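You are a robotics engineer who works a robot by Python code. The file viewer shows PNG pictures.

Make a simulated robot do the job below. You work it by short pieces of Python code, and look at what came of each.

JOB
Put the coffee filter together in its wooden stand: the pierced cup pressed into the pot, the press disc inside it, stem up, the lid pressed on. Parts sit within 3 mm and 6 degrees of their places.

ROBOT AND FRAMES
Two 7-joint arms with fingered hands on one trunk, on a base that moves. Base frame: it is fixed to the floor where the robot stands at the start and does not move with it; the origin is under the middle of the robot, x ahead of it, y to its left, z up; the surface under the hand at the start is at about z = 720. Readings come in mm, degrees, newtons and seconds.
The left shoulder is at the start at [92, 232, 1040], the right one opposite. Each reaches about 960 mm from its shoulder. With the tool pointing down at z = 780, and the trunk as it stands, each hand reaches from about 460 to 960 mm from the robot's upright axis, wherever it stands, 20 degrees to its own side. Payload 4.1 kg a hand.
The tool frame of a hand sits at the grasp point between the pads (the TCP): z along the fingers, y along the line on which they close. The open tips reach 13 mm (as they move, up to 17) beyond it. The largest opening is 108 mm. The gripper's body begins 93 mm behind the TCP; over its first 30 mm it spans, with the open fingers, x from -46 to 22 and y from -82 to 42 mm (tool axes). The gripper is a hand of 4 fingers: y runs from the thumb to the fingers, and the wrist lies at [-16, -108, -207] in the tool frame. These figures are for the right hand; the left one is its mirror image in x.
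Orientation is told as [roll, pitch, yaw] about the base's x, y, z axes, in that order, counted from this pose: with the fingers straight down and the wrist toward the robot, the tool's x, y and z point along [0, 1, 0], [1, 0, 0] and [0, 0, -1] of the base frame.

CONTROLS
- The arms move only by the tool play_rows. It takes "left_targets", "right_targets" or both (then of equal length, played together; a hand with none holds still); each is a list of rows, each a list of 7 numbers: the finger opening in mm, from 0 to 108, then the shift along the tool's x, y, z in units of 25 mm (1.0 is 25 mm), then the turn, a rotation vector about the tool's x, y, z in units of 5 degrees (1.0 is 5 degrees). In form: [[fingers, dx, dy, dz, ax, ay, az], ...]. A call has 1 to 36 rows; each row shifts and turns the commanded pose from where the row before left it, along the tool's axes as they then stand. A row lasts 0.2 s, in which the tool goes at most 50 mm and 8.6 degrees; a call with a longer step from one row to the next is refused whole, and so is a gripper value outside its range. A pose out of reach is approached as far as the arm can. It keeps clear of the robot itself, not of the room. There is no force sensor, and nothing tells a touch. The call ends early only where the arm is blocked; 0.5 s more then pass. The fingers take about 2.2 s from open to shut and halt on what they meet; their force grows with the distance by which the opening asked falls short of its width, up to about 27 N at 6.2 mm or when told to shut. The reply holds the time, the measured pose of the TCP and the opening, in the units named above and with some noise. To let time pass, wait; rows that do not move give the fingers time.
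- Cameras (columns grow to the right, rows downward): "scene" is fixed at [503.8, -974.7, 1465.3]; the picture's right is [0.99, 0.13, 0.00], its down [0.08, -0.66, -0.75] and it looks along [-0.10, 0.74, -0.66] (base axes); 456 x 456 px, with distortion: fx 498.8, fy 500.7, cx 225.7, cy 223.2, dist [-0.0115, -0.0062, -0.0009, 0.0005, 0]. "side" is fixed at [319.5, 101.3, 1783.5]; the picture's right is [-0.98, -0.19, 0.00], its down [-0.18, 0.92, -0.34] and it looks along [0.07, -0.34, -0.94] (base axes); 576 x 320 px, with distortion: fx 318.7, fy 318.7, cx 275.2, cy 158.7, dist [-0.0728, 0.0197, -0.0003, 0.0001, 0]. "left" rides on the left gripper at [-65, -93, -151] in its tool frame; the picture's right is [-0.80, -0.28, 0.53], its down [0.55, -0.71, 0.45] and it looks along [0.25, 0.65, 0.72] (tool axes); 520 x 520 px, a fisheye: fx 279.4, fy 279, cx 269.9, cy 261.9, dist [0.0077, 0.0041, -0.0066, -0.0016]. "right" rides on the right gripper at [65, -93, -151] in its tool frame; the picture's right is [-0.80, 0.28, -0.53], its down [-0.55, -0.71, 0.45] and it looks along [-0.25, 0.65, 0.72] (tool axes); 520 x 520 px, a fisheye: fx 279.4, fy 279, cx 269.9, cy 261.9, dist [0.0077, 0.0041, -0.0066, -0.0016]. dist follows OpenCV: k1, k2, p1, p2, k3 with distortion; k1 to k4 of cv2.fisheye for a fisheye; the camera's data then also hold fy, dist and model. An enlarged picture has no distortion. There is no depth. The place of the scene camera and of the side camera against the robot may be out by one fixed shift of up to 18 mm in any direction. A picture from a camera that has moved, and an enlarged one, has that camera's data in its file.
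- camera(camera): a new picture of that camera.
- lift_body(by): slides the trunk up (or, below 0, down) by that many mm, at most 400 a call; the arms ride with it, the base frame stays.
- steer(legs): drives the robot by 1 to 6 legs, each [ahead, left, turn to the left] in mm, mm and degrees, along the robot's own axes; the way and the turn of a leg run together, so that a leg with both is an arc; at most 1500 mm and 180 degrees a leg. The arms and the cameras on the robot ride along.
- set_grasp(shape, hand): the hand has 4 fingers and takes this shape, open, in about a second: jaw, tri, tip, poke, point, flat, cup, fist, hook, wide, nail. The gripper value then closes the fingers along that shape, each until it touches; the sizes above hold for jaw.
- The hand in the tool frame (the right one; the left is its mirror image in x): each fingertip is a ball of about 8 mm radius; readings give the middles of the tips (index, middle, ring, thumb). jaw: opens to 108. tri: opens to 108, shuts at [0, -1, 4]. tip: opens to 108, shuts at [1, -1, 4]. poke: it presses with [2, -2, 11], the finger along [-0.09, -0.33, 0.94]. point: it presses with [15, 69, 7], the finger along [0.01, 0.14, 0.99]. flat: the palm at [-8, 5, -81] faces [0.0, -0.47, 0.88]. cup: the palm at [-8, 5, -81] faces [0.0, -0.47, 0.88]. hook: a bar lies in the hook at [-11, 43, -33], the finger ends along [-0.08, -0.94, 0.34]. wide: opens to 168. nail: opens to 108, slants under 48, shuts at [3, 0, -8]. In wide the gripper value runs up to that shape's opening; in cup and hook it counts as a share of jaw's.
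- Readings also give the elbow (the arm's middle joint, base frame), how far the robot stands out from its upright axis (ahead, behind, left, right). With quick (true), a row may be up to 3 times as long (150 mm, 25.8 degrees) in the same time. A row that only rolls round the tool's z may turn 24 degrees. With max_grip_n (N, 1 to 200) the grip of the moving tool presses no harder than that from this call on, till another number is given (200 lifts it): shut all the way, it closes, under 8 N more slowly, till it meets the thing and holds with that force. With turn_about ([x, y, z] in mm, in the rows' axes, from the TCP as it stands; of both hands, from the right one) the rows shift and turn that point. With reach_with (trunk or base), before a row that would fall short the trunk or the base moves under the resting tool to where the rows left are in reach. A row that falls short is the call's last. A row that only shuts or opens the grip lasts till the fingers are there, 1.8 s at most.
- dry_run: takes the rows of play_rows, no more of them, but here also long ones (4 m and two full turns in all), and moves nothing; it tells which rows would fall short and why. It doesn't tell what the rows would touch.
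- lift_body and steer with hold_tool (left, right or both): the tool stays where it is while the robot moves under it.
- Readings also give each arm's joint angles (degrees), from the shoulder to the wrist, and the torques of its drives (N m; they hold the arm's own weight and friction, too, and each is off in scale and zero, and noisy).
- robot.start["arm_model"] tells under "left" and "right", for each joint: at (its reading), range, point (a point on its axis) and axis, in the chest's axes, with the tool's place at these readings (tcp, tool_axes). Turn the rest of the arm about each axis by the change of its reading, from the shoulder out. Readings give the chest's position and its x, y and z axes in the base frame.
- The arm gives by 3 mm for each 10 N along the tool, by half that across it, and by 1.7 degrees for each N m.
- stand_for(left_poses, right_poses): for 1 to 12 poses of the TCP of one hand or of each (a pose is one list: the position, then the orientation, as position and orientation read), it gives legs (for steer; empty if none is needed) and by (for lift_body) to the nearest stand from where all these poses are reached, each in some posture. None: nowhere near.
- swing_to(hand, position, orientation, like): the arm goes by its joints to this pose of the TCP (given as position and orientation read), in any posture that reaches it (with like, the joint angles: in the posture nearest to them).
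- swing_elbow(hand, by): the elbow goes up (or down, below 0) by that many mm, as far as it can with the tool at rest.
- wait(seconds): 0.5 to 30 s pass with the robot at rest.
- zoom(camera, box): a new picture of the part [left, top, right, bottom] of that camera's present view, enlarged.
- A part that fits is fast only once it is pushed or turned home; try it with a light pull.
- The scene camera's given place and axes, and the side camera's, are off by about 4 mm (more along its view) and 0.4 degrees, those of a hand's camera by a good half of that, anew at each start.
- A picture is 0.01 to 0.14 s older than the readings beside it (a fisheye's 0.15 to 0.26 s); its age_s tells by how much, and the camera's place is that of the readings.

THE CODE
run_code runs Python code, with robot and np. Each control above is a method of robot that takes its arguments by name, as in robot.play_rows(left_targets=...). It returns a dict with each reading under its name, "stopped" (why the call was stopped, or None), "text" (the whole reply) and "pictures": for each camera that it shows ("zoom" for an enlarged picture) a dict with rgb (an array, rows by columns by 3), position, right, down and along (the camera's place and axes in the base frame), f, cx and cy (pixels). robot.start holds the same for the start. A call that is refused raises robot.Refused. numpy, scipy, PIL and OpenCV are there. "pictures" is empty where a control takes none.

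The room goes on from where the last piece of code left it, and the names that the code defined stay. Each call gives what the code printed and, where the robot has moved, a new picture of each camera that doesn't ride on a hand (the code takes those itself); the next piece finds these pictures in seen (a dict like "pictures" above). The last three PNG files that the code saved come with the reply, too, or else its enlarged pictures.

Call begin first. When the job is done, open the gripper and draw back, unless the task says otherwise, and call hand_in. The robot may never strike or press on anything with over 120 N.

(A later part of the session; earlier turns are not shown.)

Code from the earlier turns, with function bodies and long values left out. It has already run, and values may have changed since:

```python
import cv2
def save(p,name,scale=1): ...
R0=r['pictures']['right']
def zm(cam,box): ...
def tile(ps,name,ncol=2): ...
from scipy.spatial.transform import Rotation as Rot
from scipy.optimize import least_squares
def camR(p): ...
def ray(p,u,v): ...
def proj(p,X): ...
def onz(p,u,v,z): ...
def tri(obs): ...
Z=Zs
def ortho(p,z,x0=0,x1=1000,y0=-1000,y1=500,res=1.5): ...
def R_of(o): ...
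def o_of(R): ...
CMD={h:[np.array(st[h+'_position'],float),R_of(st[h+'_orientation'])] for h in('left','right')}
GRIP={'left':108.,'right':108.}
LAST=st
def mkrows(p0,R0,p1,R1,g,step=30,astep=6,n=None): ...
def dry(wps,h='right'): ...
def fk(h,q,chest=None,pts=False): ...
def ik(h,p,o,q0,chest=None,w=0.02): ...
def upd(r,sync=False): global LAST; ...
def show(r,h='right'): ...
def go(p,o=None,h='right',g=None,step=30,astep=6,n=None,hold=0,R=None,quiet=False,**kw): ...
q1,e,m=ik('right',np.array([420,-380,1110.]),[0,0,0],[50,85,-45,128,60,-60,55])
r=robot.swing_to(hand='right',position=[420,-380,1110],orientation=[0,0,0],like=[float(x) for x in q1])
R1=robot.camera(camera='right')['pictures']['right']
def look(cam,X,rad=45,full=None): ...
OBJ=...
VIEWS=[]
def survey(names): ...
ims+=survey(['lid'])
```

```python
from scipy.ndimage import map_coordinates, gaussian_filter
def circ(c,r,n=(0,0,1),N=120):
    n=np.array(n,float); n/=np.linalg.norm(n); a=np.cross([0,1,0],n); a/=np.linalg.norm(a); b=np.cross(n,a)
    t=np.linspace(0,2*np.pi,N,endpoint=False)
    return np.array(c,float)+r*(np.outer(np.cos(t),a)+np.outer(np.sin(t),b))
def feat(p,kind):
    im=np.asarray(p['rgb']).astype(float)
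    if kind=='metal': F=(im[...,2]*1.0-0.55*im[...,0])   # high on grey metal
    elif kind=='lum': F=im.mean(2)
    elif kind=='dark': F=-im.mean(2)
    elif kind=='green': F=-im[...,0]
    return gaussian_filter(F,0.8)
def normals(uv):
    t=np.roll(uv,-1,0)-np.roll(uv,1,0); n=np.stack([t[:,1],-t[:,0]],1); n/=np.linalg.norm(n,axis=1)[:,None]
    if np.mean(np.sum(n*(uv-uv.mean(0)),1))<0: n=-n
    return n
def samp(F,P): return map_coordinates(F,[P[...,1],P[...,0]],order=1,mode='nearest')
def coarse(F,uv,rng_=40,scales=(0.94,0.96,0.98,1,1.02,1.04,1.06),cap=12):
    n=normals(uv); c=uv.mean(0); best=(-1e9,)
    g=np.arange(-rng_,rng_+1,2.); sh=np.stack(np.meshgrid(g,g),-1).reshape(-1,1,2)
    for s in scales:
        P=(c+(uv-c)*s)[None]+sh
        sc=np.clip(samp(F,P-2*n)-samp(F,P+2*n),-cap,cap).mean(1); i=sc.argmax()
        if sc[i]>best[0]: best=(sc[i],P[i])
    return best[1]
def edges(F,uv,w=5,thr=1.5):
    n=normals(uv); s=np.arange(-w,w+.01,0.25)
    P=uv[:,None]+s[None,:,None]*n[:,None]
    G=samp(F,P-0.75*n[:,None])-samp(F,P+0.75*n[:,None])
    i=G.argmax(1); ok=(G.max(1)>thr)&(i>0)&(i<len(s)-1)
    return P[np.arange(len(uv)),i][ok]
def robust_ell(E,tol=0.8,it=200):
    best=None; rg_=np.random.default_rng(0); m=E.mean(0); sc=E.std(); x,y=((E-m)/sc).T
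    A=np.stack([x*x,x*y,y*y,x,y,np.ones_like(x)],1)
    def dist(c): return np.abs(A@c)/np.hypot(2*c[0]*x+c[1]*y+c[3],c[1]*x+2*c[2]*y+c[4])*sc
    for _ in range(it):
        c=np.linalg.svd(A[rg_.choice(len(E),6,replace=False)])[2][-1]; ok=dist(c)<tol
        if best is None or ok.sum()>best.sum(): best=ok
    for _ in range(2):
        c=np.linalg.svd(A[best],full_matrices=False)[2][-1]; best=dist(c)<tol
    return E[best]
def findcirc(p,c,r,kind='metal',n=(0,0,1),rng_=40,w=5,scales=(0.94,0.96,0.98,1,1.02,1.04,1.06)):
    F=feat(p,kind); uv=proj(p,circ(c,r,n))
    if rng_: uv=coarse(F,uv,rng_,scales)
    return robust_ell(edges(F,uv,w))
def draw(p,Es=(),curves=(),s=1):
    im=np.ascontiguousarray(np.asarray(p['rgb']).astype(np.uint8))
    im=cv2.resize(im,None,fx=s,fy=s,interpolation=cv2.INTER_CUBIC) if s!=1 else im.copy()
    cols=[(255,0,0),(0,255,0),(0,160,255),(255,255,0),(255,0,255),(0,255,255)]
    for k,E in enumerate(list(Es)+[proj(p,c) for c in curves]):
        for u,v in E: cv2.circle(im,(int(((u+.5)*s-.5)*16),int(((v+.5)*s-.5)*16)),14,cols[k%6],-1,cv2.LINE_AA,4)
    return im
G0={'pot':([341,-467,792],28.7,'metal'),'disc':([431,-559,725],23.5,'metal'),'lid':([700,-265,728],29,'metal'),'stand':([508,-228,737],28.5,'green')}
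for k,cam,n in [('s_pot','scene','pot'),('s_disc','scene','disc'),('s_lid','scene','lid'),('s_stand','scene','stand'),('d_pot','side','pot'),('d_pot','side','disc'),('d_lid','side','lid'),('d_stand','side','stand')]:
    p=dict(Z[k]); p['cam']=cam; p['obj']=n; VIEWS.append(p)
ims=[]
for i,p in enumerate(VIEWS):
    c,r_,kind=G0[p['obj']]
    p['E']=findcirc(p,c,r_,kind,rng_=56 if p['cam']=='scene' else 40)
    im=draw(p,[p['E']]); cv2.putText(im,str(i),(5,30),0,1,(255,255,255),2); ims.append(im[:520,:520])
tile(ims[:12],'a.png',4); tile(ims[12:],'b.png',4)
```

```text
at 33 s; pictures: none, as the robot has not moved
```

View /workdir/runs/start0/a.png

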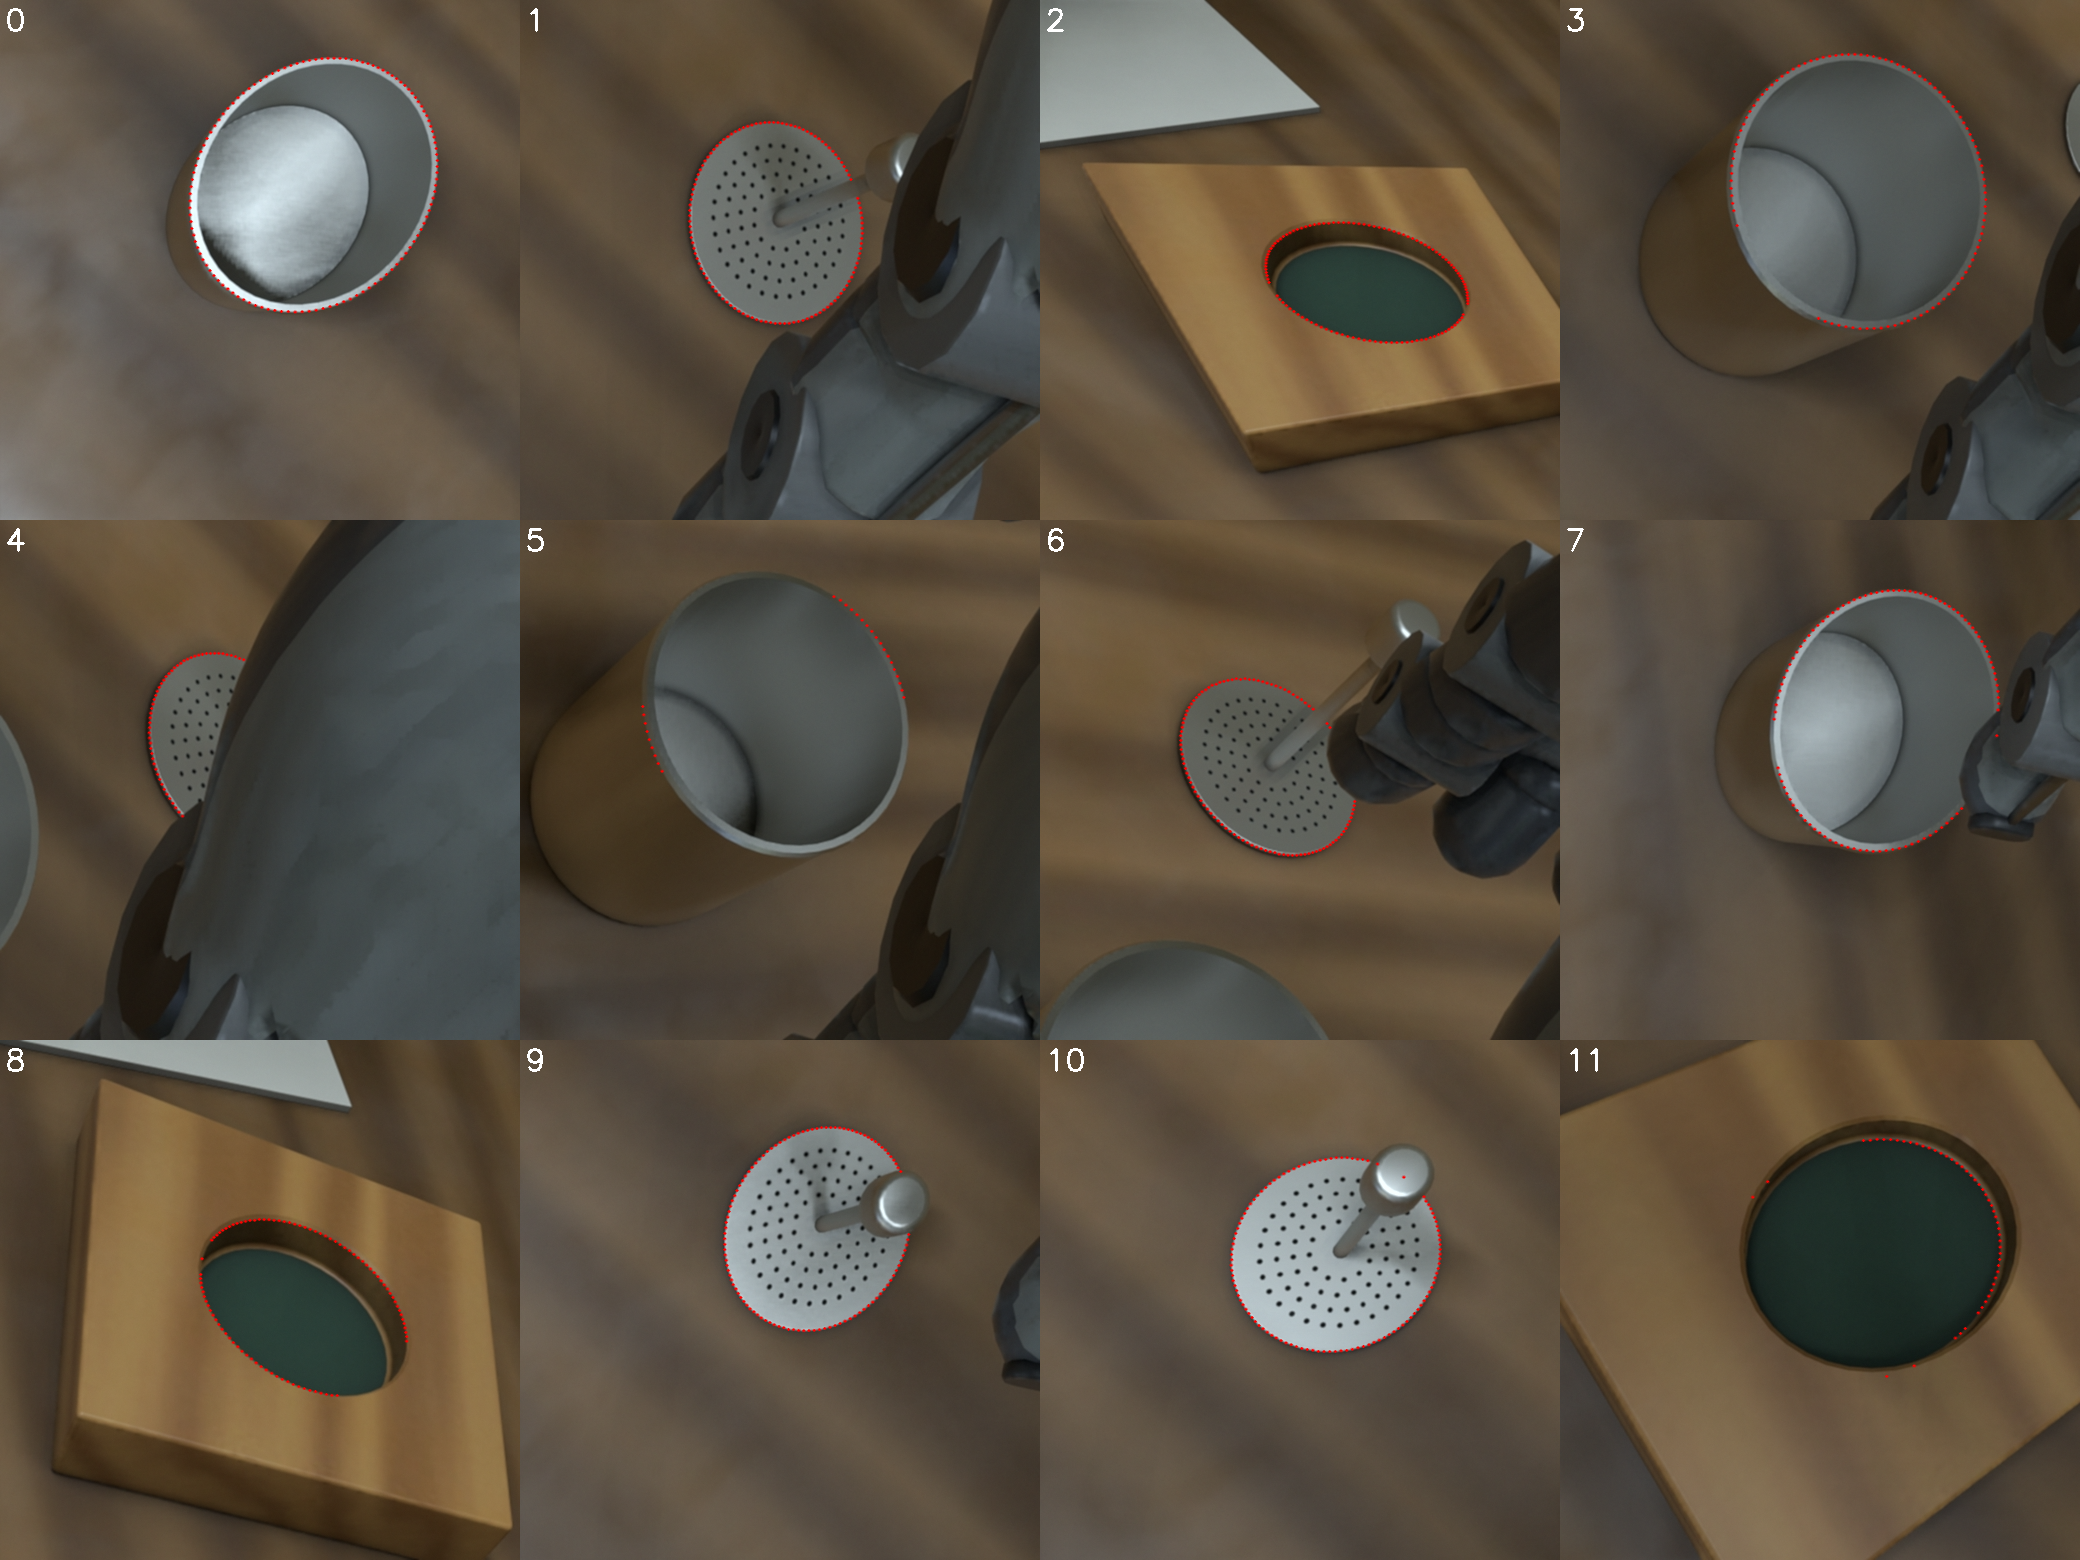

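View /workdir/runs/start0/b.png

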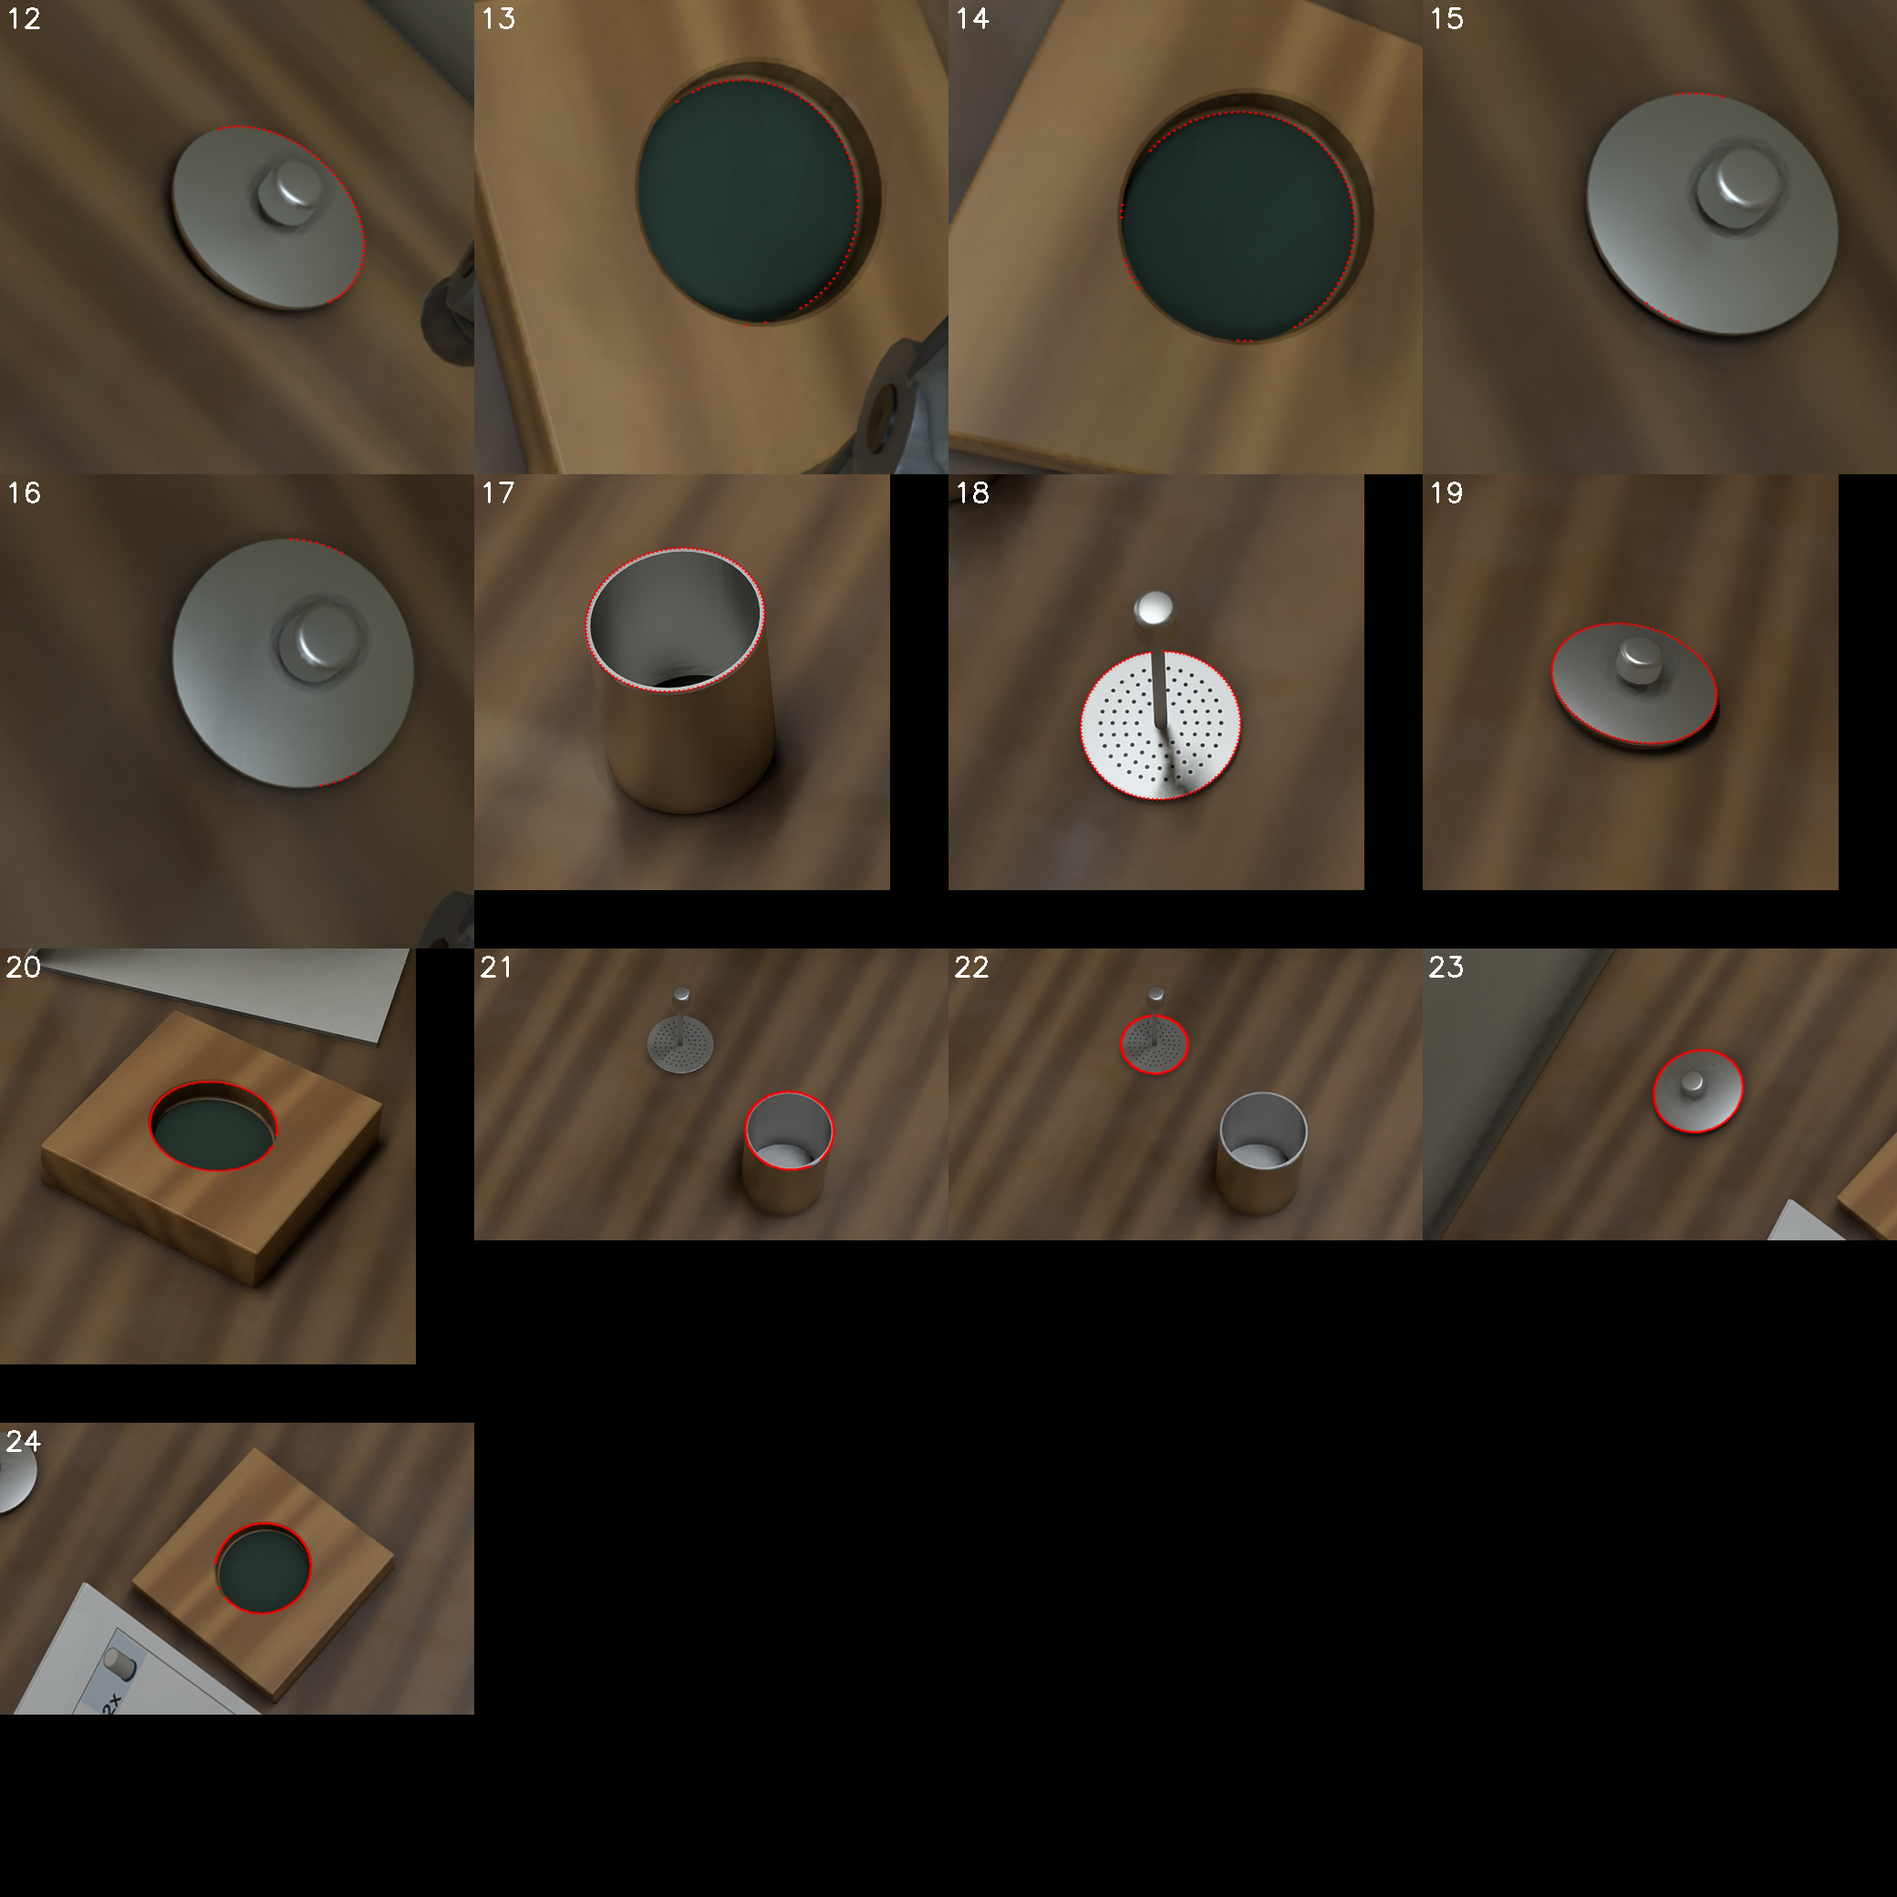

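```python
CAL={'right':np.zeros(6),'scene':np.zeros(6),'side':np.zeros(6),'left':np.zeros(6)}
def cal(p,d=None,extra=None):
    d=CAL[p['cam']] if d is None else d
    if extra is not None: d=d+extra
    Rm=camR(p).T; q=dict(p)
    q['position']=np.array(p['position'])+Rm@d[:3]
    Rn=Rm@Rot.from_rotvec(np.radians(d[3:])).as_matrix()
    q['right'],q['down'],q['along']=Rn.T
    return q
def rays(p,E):
    d=np.stack([(E[:,0]-p['cx'])/p['f'],(E[:,1]-p['cy'])/p['f'],np.ones(len(E))],1)@camR(p)
    return np.array(p['position']),d
def cres(p,E,c,r,n=(0,0,1)):
    n=np.array(n,float); n/=np.linalg.norm(n)
    o,d=rays(p,E); t=((c-o)@n)/(d@n); X=o+d*t[:,None]
    return np.linalg.norm(X-c,axis=1)-r
names=['pot','disc','lid','stand']
GEO={'pot':np.array([341,-467,792,28.7]),'disc':np.array([431,-559,725,23.5]),'lid':np.array([700,-265,728,29]),'stand':np.array([508,-228,745,30.])}
def bundle(idx):
    poses=sorted({tuple(np.round(np.array(VIEWS[i]['position'])/10)) for i in idx if VIEWS[i]['cam']=='right'})
    x0=np.concatenate([GEO[n] for n in names]+[CAL[c] for c in('right','scene','side')]+[np.zeros(6*len(poses))])
    k=4*len(names)
    def f(x):
        out=[]
        for i in idx:
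            p=VIEWS[i]; g=x[4*names.index(p['obj']):][:4]; ci=('right','scene','side').index(p['cam'])
            ex=x[k+18+6*poses.index(tuple(np.round(np.array(p['position'])/10))):][:6] if ci==0 else None
            E=p['E'][::2]
            out.append(cres(cal(p,x[k+6*ci:k+6*ci+6],ex),E,g[:3],g[3])/(0.25 if ci==0 else 0.5))
        out.append(x[k:k+18]/np.array([2,2,2,.3,.3,.3]+[12,12,12,.4,.4,.4]*2))
        out.append(x[k+18:]/np.tile([.3,.3,.3,.06,.06,.06],len(poses)))
        return np.concatenate(out)
    s=least_squares(f,x0,loss='soft_l1',f_scale=1.5,max_nfev=25); x=s.x
    for j,n in enumerate(names): GEO[n]=x[4*j:4*j+4]
    for j,c in enumerate(('right','scene','side')): CAL[c]=x[k+6*j:k+6*j+6]
    with np.printoptions(precision=2):
        print(GEO); print(CAL); print(x[k+18:].reshape(-1,6).std(0))
        print([(i,round(float(np.sqrt(np.mean(cres(cal(VIEWS[i]),VIEWS[i]['E'],GEO[VIEWS[i]['obj']][:3],GEO[VIEWS[i]['obj']][3])**2))),2)) for i in idx])
bundle([0,1,2,3,4,6,7,8,9,10,12,17,18,19,20,21,22,23,24])
ims=[]
for i in [5,11,12,13,14,15,16,3]:
    p=VIEWS[i]; g=GEO[p['obj']]
    p['E']=findcirc(cal(p),g[:3],g[3],G0[p['obj']][2],rng_=10,w=4,scales=(0.98,0.99,1,1.01,1.02))
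    ims.append(draw(p,[p['E']]))
tile(ims,'a.png',4)
bundle(range(25))
```

```text
{'pot': array([ 341.72, -467.71,  792.8 ,   28.86]), 'disc': array([ 430.68, -559.97,  723.84,   23.75]), 'lid': array([ 701.97, -264.29,  728.71,   29.65]), 'stand': array([ 507.53, -228.41,  745.12,   30.39])}
{'right': array([-0.78,  0.87, -1.51, -0.52, -1.15, -0.1 ]), 'scene': array([ 0.45, -0.15,  0.79,  0.44,  0.49, -0.13]), 'side': array([-0.22, -0.19,  0.43, -0.13,  0.  , -0.28]), 'left': array([0., 0., 0., 0., 0., 0.])}
[0.36 0.34 0.34 0.45 0.41 0.39]
[(0, 0.53), (1, 0.7), (2, 0.73), (3, 1.21), (4, 1.24), (6, 6.8), (7, 3.34), (8, 6.42), (9, 2.12), (10, 0.67), (12, 2.25), (17, 0.26), (18, 0.14), (19, 0.13), (20, 0.28), (21, 0.81), (22, 0.56), (23, 0.13), (24, 0.36)]
{'pot': array([ 349.23, -470.99,  794.38,   28.88]), 'disc': array([ 439.58, -564.4 ,  725.5 ,   23.85]), 'lid': array([ 709.11, -271.02,  734.01,   29.15]), 'stand': array([ 514.51, -234.54,  748.78,   30.18])}
{'right': array([ 1.37,  0.02,  1.24,  0.08, -0.33, -0.16]), 'scene': array([ 18.89, -11.21,  -9.97,  -0.27,  -0.22,  -0.19]), 'side': array([ 5.78, -6.39,  9.31, -0.06, -0.69,  0.03]), 'left': array([0., 0., 0., 0., 0., 0.])}
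[0.32 1.06 1.26 0.12 0.1  0.13]
[(0, 0.57), (1, 0.8), (2, 1.13), (3, 0.52), (4, 0.75), (5, 1.16), (6, 1.92), (7, 0.49), (8, 1.39), (9, 1.38), (10, 0.25), (11, 1.82), (12, 0.72), (13, 1.06), (14, 2.36), (15, 0.56), (16, 0.29), (17, 0.22), (18, 0.16), (19, 0.32), (20, 0.23), (21, 0.21), (22, 0.17), (23, 0.49), (24, 0.45)]
at 33 s; pictures: none, as the robot has not moved
```

```python
def bundle(idx):
    poses=sorted({tuple(np.round(np.array(VIEWS[i]['position'])/10)) for i in idx if VIEWS[i]['cam']=='right'})
    x0=np.concatenate([GEO[n] for n in names]+[CAL[c] for c in('right','scene','side')]+[np.zeros(6*len(poses))])
    k=4*len(names)
    def f(x):
        out=[]
        for i in idx:
            p=VIEWS[i]; g=x[4*names.index(p['obj']):][:4]; ci=('right','scene','side').index(p['cam'])
            ex=x[k+18+6*poses.index(tuple(np.round(np.array(p['position'])/10))):][:6] if ci==0 else None
            E=p['E'][::2]
            out.append(cres(cal(p,x[k+6*ci:k+6*ci+6],ex),E,g[:3],g[3])/(0.4 if ci==0 else 0.6))
        out.append(x[k:k+18]/np.array([2,2,2,.3,.3,.3]+[12,12,12,.4,.4,.4]*2))
        out.append(x[k+18:]/np.tile([.3,.3,.3,.06,.06,.06],len(poses)))
        return np.concatenate(out)
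    s=least_squares(f,x0,method='lm'); x=s.x
    for j,n in enumerate(names): GEO[n]=x[4*j:4*j+4]
    for j,c in enumerate(('right','scene','side')): CAL[c]=x[k+6*j:k+6*j+6]
    with np.printoptions(precision=2):
        print(GEO); print(CAL); print(x[k+18:].reshape(-1,6).std(0))
        print([(i,round(float(np.sqrt(np.mean(cres(cal(VIEWS[i]),VIEWS[i]['E'],GEO[VIEWS[i]['obj']][:3],GEO[VIEWS[i]['obj']][3])**2))),2)) for i in idx])
bundle([0,1,2,3,4,6,7,8,9,10,17,18,19,20,21,22,23,24])
ims=[]
for i in [5,11,12,13,14,15,16,3]:
    p=VIEWS[i]; g=GEO[p['obj']]
    p['E']=findcirc(cal(p),g[:3],g[3],G0[p['obj']][2],rng_=10,w=4,scales=(0.99,1,1.01))
    ims.append(draw(cal(p),[p['E']],[circ(g[:3],g[3],N=40)]))
tile(ims,'a.png',4)
bundle(range(25))
r=robot.wait(seconds=0.5)
```

```text
{'pot': array([ 350.2 , -472.74,  793.45,   28.95]), 'disc': array([ 440.08, -566.55,  724.75,   23.9 ]), 'lid': array([ 711.25, -272.43,  730.36,   29.57]), 'stand': array([ 516.92, -235.73,  747.03,   30.37])}
{'right': array([ 2.36,  0.55,  1.7 , -0.04, -0.18,  0.03]), 'scene': array([ 18.39,  -3.56, -10.8 ,   0.06,  -0.06,   0.16]), 'side': array([-7.35, -6.66,  6.42, -0.04, -0.07,  0.01]), 'left': array([0., 0., 0., 0., 0., 0.])}
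[0.33 0.19 0.44 0.07 0.07 0.05]
[(0, 1.04), (1, 1.07), (2, 0.97), (3, 0.29), (4, 0.67), (6, 0.95), (7, 0.14), (8, 0.46), (9, 1.03), (10, 0.39), (17, 0.09), (18, 0.09), (19, 0.07), (20, 0.09), (21, 0.18), (22, 0.13), (23, 0.08), (24, 0.16)]
{'pot': array([ 351.58, -472.39,  793.22,   29.04]), 'disc': array([ 440.63, -566.7 ,  724.82,   23.86]), 'lid': array([ 712.85, -274.38,  729.87,   29.52]), 'stand': array([ 519.07, -236.61,  747.02,   30.33])}
{'right': array([ 2.59, -1.36,  2.77, -0.32, -0.16,  0.16]), 'scene': array([18.68, -0.65, -9.89,  0.2 ,  0.06,  0.47]), 'side': array([-13.34,  -5.12,   9.12,   0.07,   0.12,   0.28]), 'left': array([0., 0., 0., 0., 0., 0.])}
[0.35 0.27 0.46 0.06 0.1  0.05]
[(0, 1.16), (1, 1.17), (2, 1.27), (3, 0.35), (4, 0.84), (5, 0.69), (6, 1.08), (7, 0.47), (8, 1.35), (9, 1.15), (10, 0.57), (11, 0.93), (12, 0.93), (13, 0.56), (14, 0.73), (15, 0.57), (16, 0.69), (17, 0.09), (18, 0.09), (19, 0.08), (20, 0.11), (21, 0.12), (22, 0.13), (23, 0.08), (24, 0.14)]
at 34 s; pictures: scene, side
```

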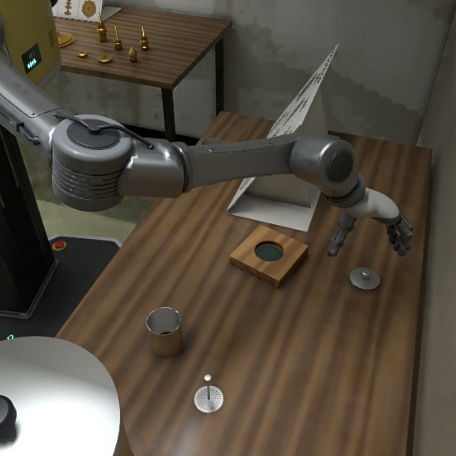

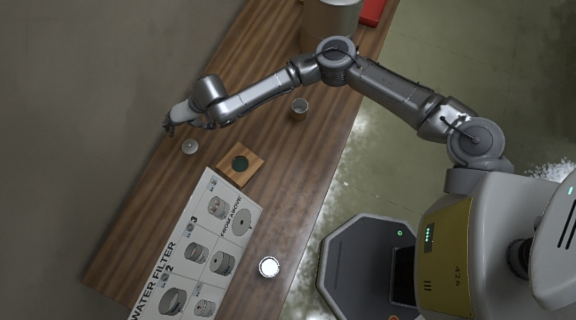

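```python
go([600,-320,870],[0,0,10]); go([500,-260,850],[0,0,15],hold=2)
P=[];T=[];Es=[]
for k in range(8):
    r=robot.wait(seconds=0.5); T.append(r['right_position']+r['right_orientation'])
    p=robot.zoom(camera='right',box=[150,290,290,430])['pictures']['zoom']; p=dict(p); p['cam']='right'; P.append(p)
T=np.array(T)
with np.printoptions(precision=2):
    print(T,T.mean(0),T.std(0))
    print(np.array([np.r_[p['position'],Rot.from_matrix(camR(p)@camR(P[0]).T).as_rotvec()*57.3] for p in P]))
g=GEO['stand']
for p in P:
    E=findcirc(cal(p),g[:3],g[3],'green',rng_=10,w=4,scales=(0.99,1,1.01)); p['E']=E
    print(len(E),cv2.fitEllipse(E.astype(np.float32)))
tile([draw(cal(P[0]),[P[0]['E']],[circ(g[:3],g[3],N=40)])]+ims[:5],'a.png',3)
```

```text
t 35.2 stopped None right [602.4, -318.5, 870.0] [0.1, 0.0, 9.7] open 107.8 q [59.3, 65.2, -67.3, 99.2, 54.9, -51.3, 47.9]
   err [2.4 1.5 0. ]
t 36.6 stopped None right [500.5, -257.5, 851.2] [-0.1, 0.3, 14.8] open 107.8 q [51.6, 68.6, -66.4, 119.6, 42.3, -56.7, 59.6]
   err [0.5 2.5 1.2]
[[ 500.7 -257.7  851.5   -0.1    0.3   14.8]
 [ 500.7 -257.6  851.5   -0.1    0.3   14.8]
 [ 500.7 -257.6  851.5   -0.1    0.3   14.8]
 [ 500.7 -257.6  851.5   -0.1    0.3   14.8]
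 [ 500.7 -257.6  851.5   -0.1    0.3   14.8]
 [ 500.7 -257.6  851.5   -0.1    0.3   14.8]
 [ 500.7 -257.6  851.5   -0.1    0.3   14.8]
 [ 500.7 -257.6  851.5   -0.1    0.3   14.8]] [ 500.7  -257.61  851.5    -0.1     0.3    14.8 ] [0.   0.03 0.   0.   0.   0.  ]
[[ 395.8 -218.9 1004.4   -0.    -0.    -0. ]
 [ 395.8 -218.9 1004.5   -0.    -0.    -0. ]
 [ 395.8 -218.9 1004.4   -0.     0.     0. ]
 [ 395.8 -218.9 1004.4   -0.     0.     0. ]
 [ 395.8 -218.9 1004.4   -0.     0.     0. ]
 [ 395.8 -218.9 1004.4   -0.     0.     0. ]
 [ 395.8 -218.9 1004.4   -0.     0.     0. ]
 [ 395.8 -218.9 1004.4   -0.     0.     0. ]]
115 ((231.48919677734375, 103.40086364746094), (177.09600830078125, 184.142578125), 145.47764587402344)
115 ((230.9161376953125, 103.6707763671875), (177.4044647216797, 184.1356658935547), 144.7263641357422)
116 ((231.09469604492188, 103.6527099609375), (177.37808227539062, 184.1642303466797), 145.53639221191406)
116 ((231.15989685058594, 103.55921936035156), (177.16119384765625, 184.20372009277344), 145.4724884033203)
116 ((231.092529296875, 103.63186645507812), (177.28866577148438, 184.14462280273438), 145.3843231201172)
115 ((231.0440216064453, 103.61288452148438), (177.38226318359375, 184.16351318359375), 144.69454956054688)
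115 ((231.0513458251953, 103.57571411132812), (177.37779235839844, 184.1661376953125), 145.0207061767578)
115 ((231.02894592285156, 103.61241149902344), (177.3681182861328, 184.22120666503906), 144.8408966064453)
at 41 s; pictures: scene, side, a.png
```

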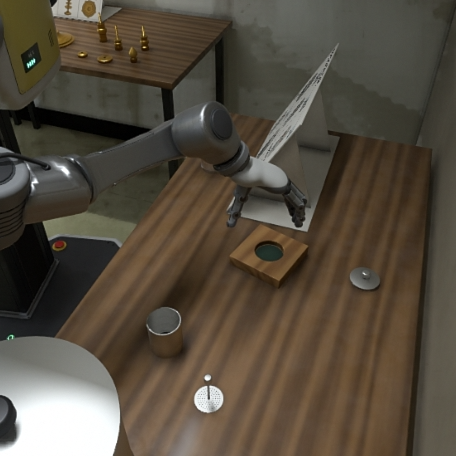

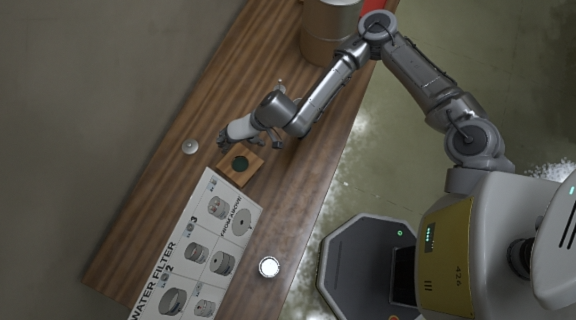

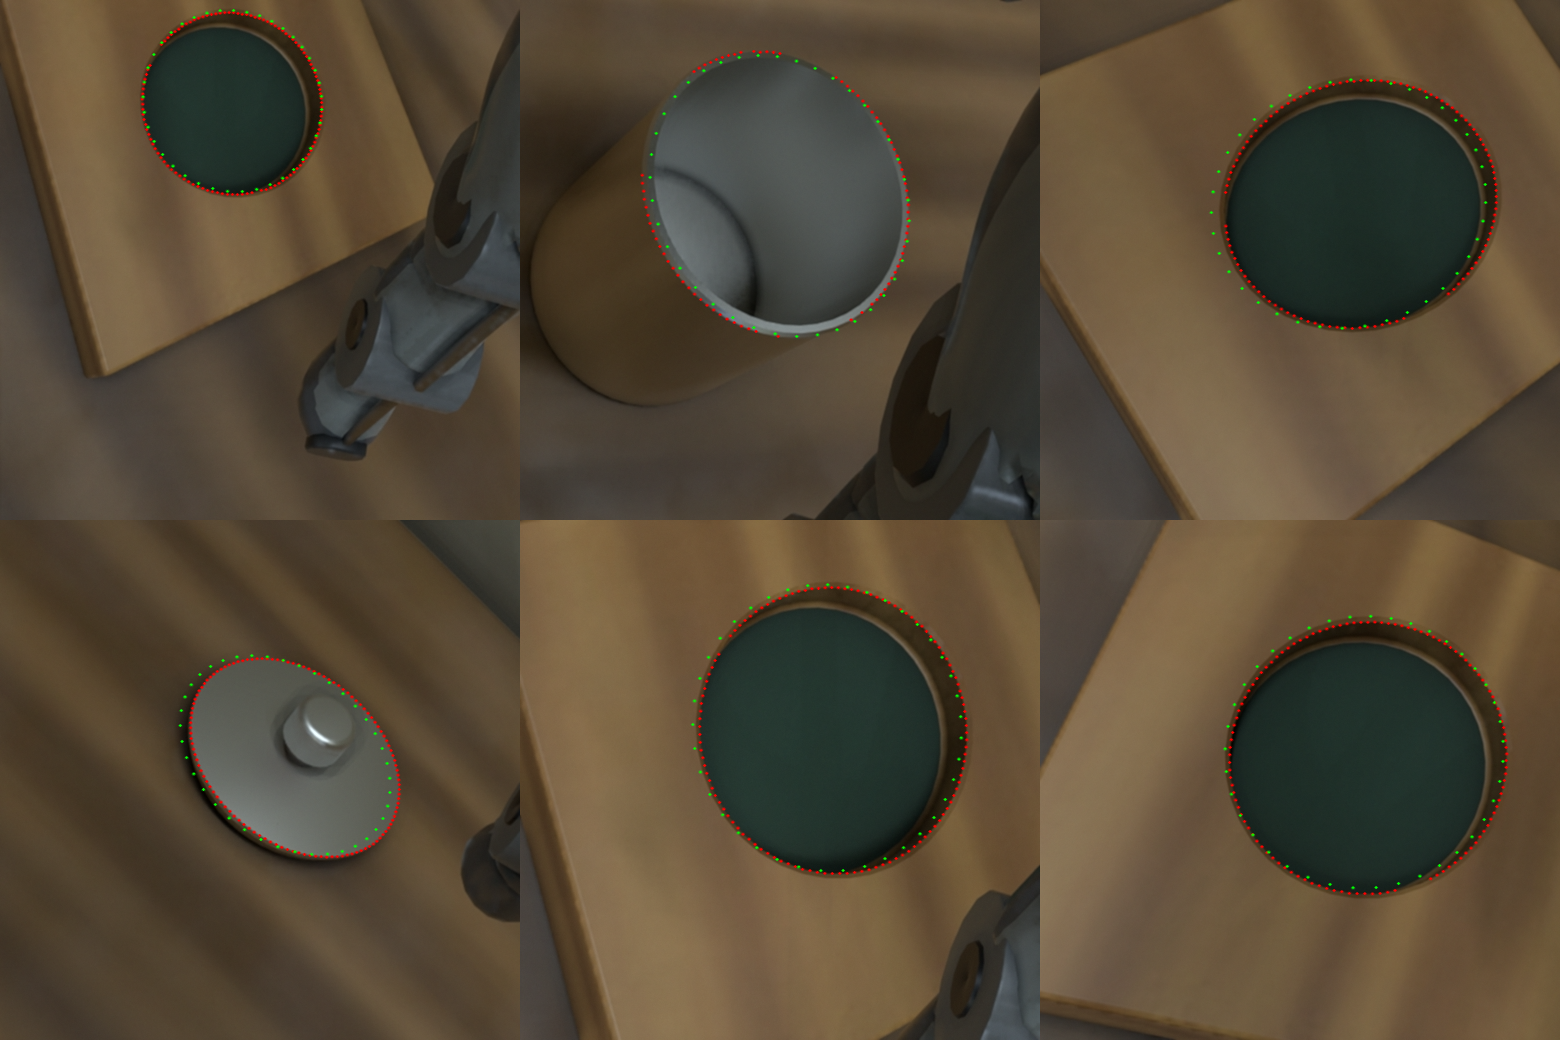

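```python
def grip(g,h='right',quiet=False,**kw):
    GRIP[h]=g
    r=robot.play_rows(**{h+'_targets':[[float(g),0,0,0,0,0,0]]},**kw); upd(r)
    if not quiet: print('grip',g,'->',r[h+'_opening'],r[h+'_fingertips'],r[h+'_position'],r['stopped'])
    return r
go([420,-400,870],[0,0,0])
r=robot.set_grasp(shape='tri',hand='right'); print(r['right_fingertips'])
for g in (80,58,30,14): grip(g)
F=robot.camera(camera='right')['pictures']['right']; save(F,'a.png',2)
tcp=np.array(LAST['right_position'])
p=look('scene',tcp+[0,0,40],90); save(p,'b.png',2)
```

```text
t 42.4 stopped None right [422.4, -401.7, 869.0] [0.1, 0.2, 0.0] open 107.8 q [38.9, 91.3, -62.1, 129.0, 39.5, -48.8, 71.1]
   err [ 2.4 -1.7 -1. ]
[[10.5, 61.1, 4.2], [-9.8, 62.2, 4.9], [-27.2, -8.0, -54.7], [-7.2, -61.0, 2.8]]
grip 80 -> 79.0 [[9.1, 47.4, 4.0], [-10.1, 46.9, 2.7], [-26.8, -6.4, -59.5], [-4.7, -48.2, 2.8]] [422.1, -401.6, 869.1] None
grip 58 -> 57.7 [[9.0, 37.7, 4.4], [-8.8, 36.1, 4.1], [-27.0, -7.7, -58.5], [-3.8, -36.5, 3.2]] [422.1, -401.6, 869.1] None
grip 30 -> 27.3 [[7.9, 21.5, 4.9], [-9.7, 23.6, 3.9], [-27.0, -7.7, -59.9], [-0.8, -23.1, 3.3]] [422.1, -401.6, 869.1] None
grip 14 -> 14.7 [[8.6, 11.1, 2.8], [-10.2, 13.0, 3.2], [-27.0, -8.5, -61.4], [0.7, -8.9, 1.0]] [422.1, -401.6, 869.1] None
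at 49 s; pictures: scene, side, a.png, b.png
```

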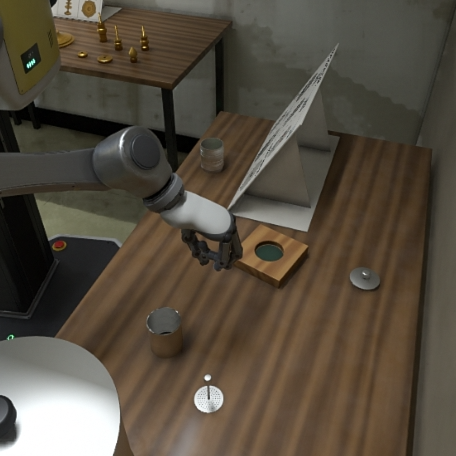

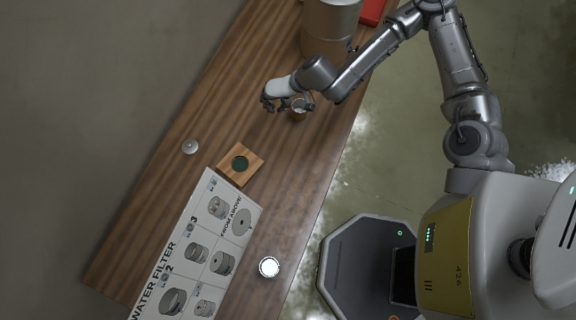

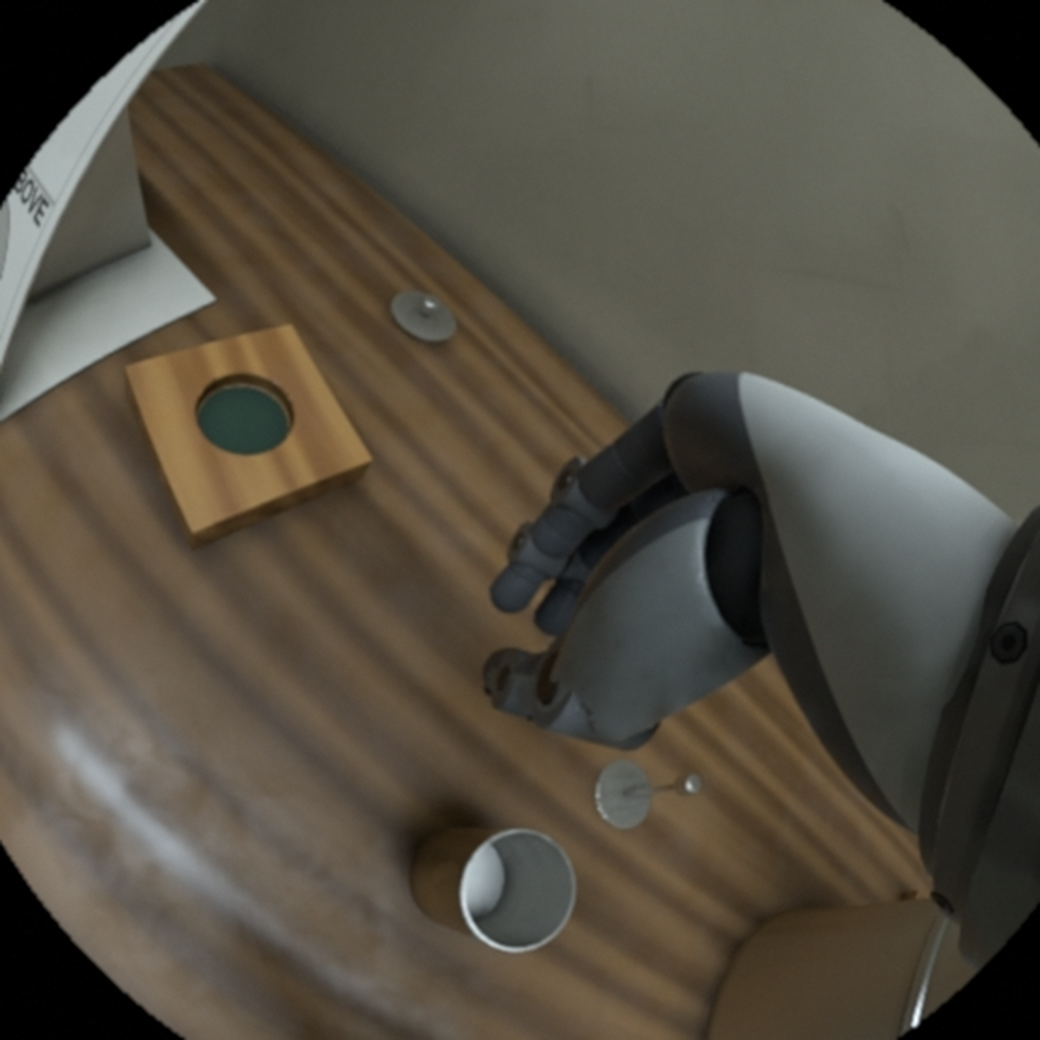

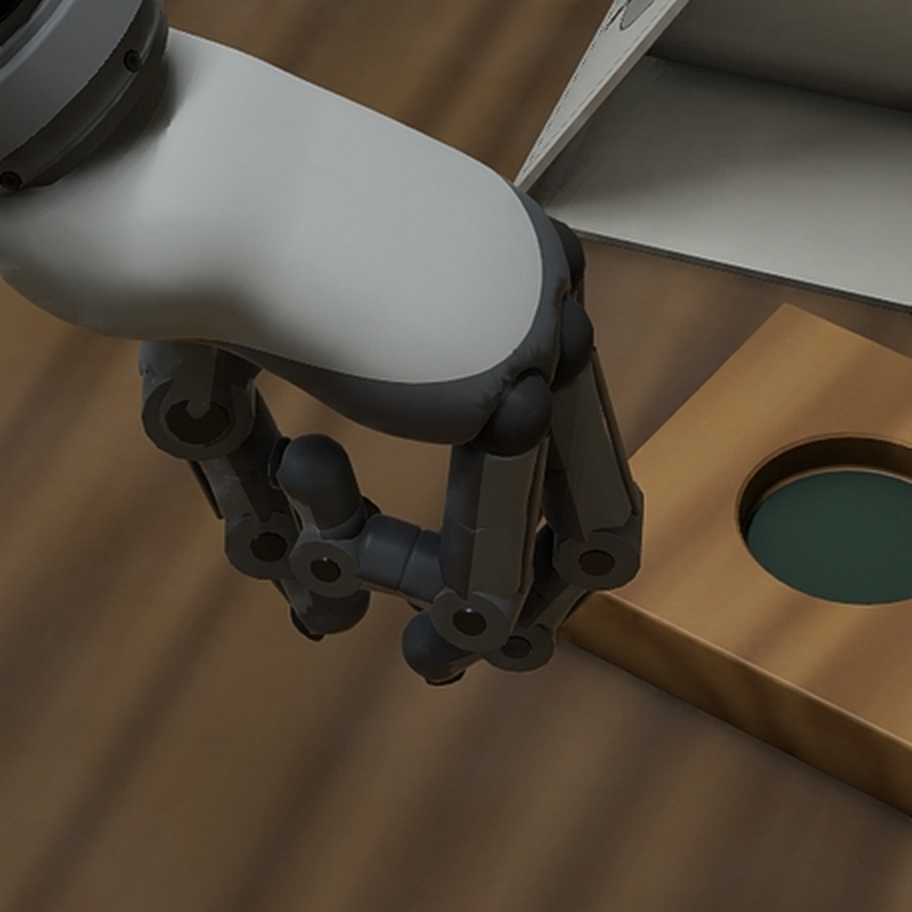

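```python
def tcp_of(r,h='right'): return np.array(r[h+'_position'],float),R_of(r[h+'_orientation'])
ms=[]
for pic,rr in [(R0,robot.start),(F,LAST)]:
    tp,tR=tcp_of(rr); ms.append(tR.T@camR(pic).T); print(tR.T@(pic['position']-tp))
MR=Rot.from_matrix(np.array(ms)).mean().as_matrix(); MP=np.array([65,-93,-151.])
with np.printoptions(precision=3): print(MR.T)
def tcp_pic(p):
    R=camR(p).T@MR.T
    return np.array(p['position'])-R@MP,R
def fitpose(ps,c0,r,n0=(0,0,1),tilt=False,fixz=False,freer=False):
    # ps: calibrated pictures with ['E']
    c0=np.array(c0,float); n0=np.array(n0,float)
    def un(x):
        c=c0+np.array([x[0],x[1],0 if fixz else x[2]])
        n=n0+(np.array([x[3],x[4],0])*0.01 if tilt else 0)
        return c,n/np.linalg.norm(n),r+(x[5] if freer else 0)
    def f(x):
        c,n,rr=un(x); return np.concatenate([cres(p,p['E'],c,rr,n) for p in ps]+[x*1e-3])
    s=least_squares(f,np.zeros(6),loss='soft_l1',f_scale=0.2)
    c,n,rr=un(s.x); return c,n,rr,float(np.sqrt(np.mean(s.fun**2)))
def getE(cam,c,r,kind='metal',n=(0,0,1),rad=42,rng_=20,p=None,w=4,scales=(0.98,0.99,1,1.01,1.02)):
    if p is None: p=cal(look(cam,c,rad))
    p=dict(p); p['E']=findcirc(p,c,r,kind,n,rng_=rng_,w=w,scales=scales); return p
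grip(90)
go([351,-472.5,830],[0,0,0],hold=2)
g=GEO['pot']
p=getE('right',g[:3],g[3]); c,n,rr,e=fitpose([p],g[:3],g[3]); print(c,e)
c,n,rr,e=fitpose([p],g[:3],g[3],fixz=True,freer=True); print(c,rr,e)
tp,tR=tcp_pic(p); print('tcp',tp,'in tool',tR.T@(c-tp))
tile([draw(p,[p['E']]),look('scene',g[:3]+[0,0,20],70)],'a.png')
```

```text
[  65.6  -92.5 -151.8]
[  65.7  -92.7 -151.5]
[[-0.796  0.284 -0.534]
 [-0.551 -0.705  0.446]
 [-0.25   0.649  0.718]]
grip 90 -> 89.9 [[8.9, 52.3, 4.5], [-8.7, 51.8, 3.5], [-26.7, -8.6, -59.9], [-6.1, -52.8, 3.4]] [422.1, -401.6, 869.1] None
t 51.9 stopped None right [351.8, -474.2, 830.1] [0.1, 0.2, 0.1] open 90.0 q [22.2, 102.7, -62.6, 127.4, 23.7, -29.9, 80.4]
   err [ 0.8 -1.7  0.1]
[ 286.4 -427.7  981.7] 0.054631431325314075
[ 350.5 -486.6  793.2] 19.471845415743598 0.2506973914238576
tcp [ 353.7 -475.2  829.3] in tool [-11.7  -2.7  36. ]
at 52 s; pictures: scene, side, a.png
```

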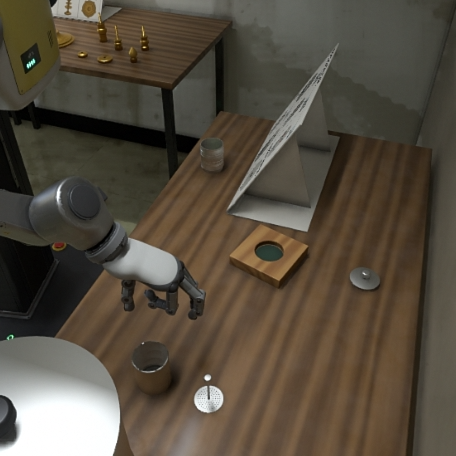

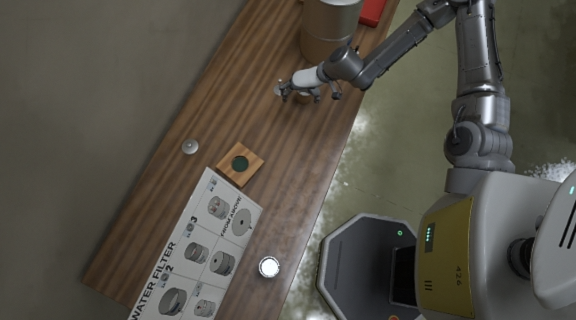

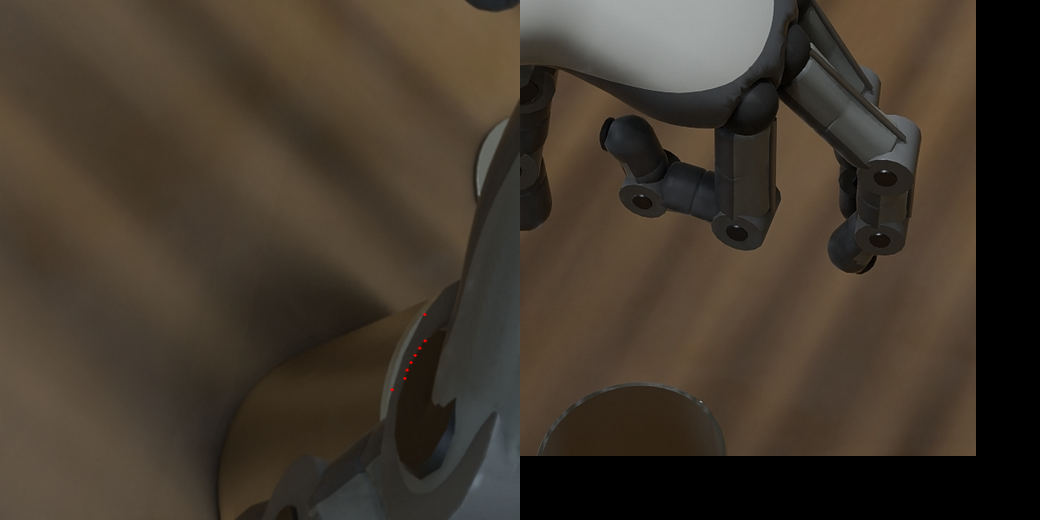

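```python
print(LAST['text'])
a=zm('scene',[112,325,192,405]); save(a,'a.png',2)
b=zm('side',[256,60,352,114]); save(b,'b.png',2)
F=robot.camera(camera='right')['pictures']['right']; save(F,'c.png',2)
```

```text
t: 51.9
left_position: [450.1, 333.3, 1148.9]
left_orientation: [0.1, 0.0, -0.1]
left_opening: 107.5
left_shape: jaw
left_fingertips: [[-9.3, 61.5, 4.1], [9.8, 62.8, 3.9], [28.8, 61.3, 0.1], [6.4, -60.7, 1.7]]
left_joint angles: [68.7, 85.7, -39.9, 126.4, 79.7, -84.8, 58.6]
left_joint torques: [15.8, 11.17, 16.5, -1.43, -1.26, 0.53, -0.25]
left_elbow: [112.6, 576.7, 1233.9]
right_position: [351.8, -474.2, 830.1]
right_orientation: [0.1, 0.2, 0.1]
right_opening: 90.0
right_shape: tri
right_fingertips: [[8.9, 52.3, 4.5], [-8.7, 51.8, 3.5], [-26.7, -8.6, -59.9], [-6.1, -52.8, 3.4]]
right_joint angles: [22.2, 102.7, -62.6, 127.4, 23.7, -29.9, 80.4]
right_joint torques: [8.92, 17.86, 8.07, 1.37, -0.61, 0.06, -0.04]
right_elbow: [-20.3, -615.1, 1219.4]
right joints allow a turn about the tool's z of: [110.0, -20.0]
trunk travel left (down, up): [-659.0, 281.0]
robot x, y, heading: [-133.5, -1.1, -0.3]
stands out: [665.0, 289.0, 649.0, 693.0]
chest position: [-128.3, 0.1, 1151.5]
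chest axes: [[1.0, 0.0001, -0.0031], [-0.0001, 1.0, 0.0004], [0.0031, -0.0004, 1.0]]
at 52 s; pictures: a.png, b.png, c.png
```

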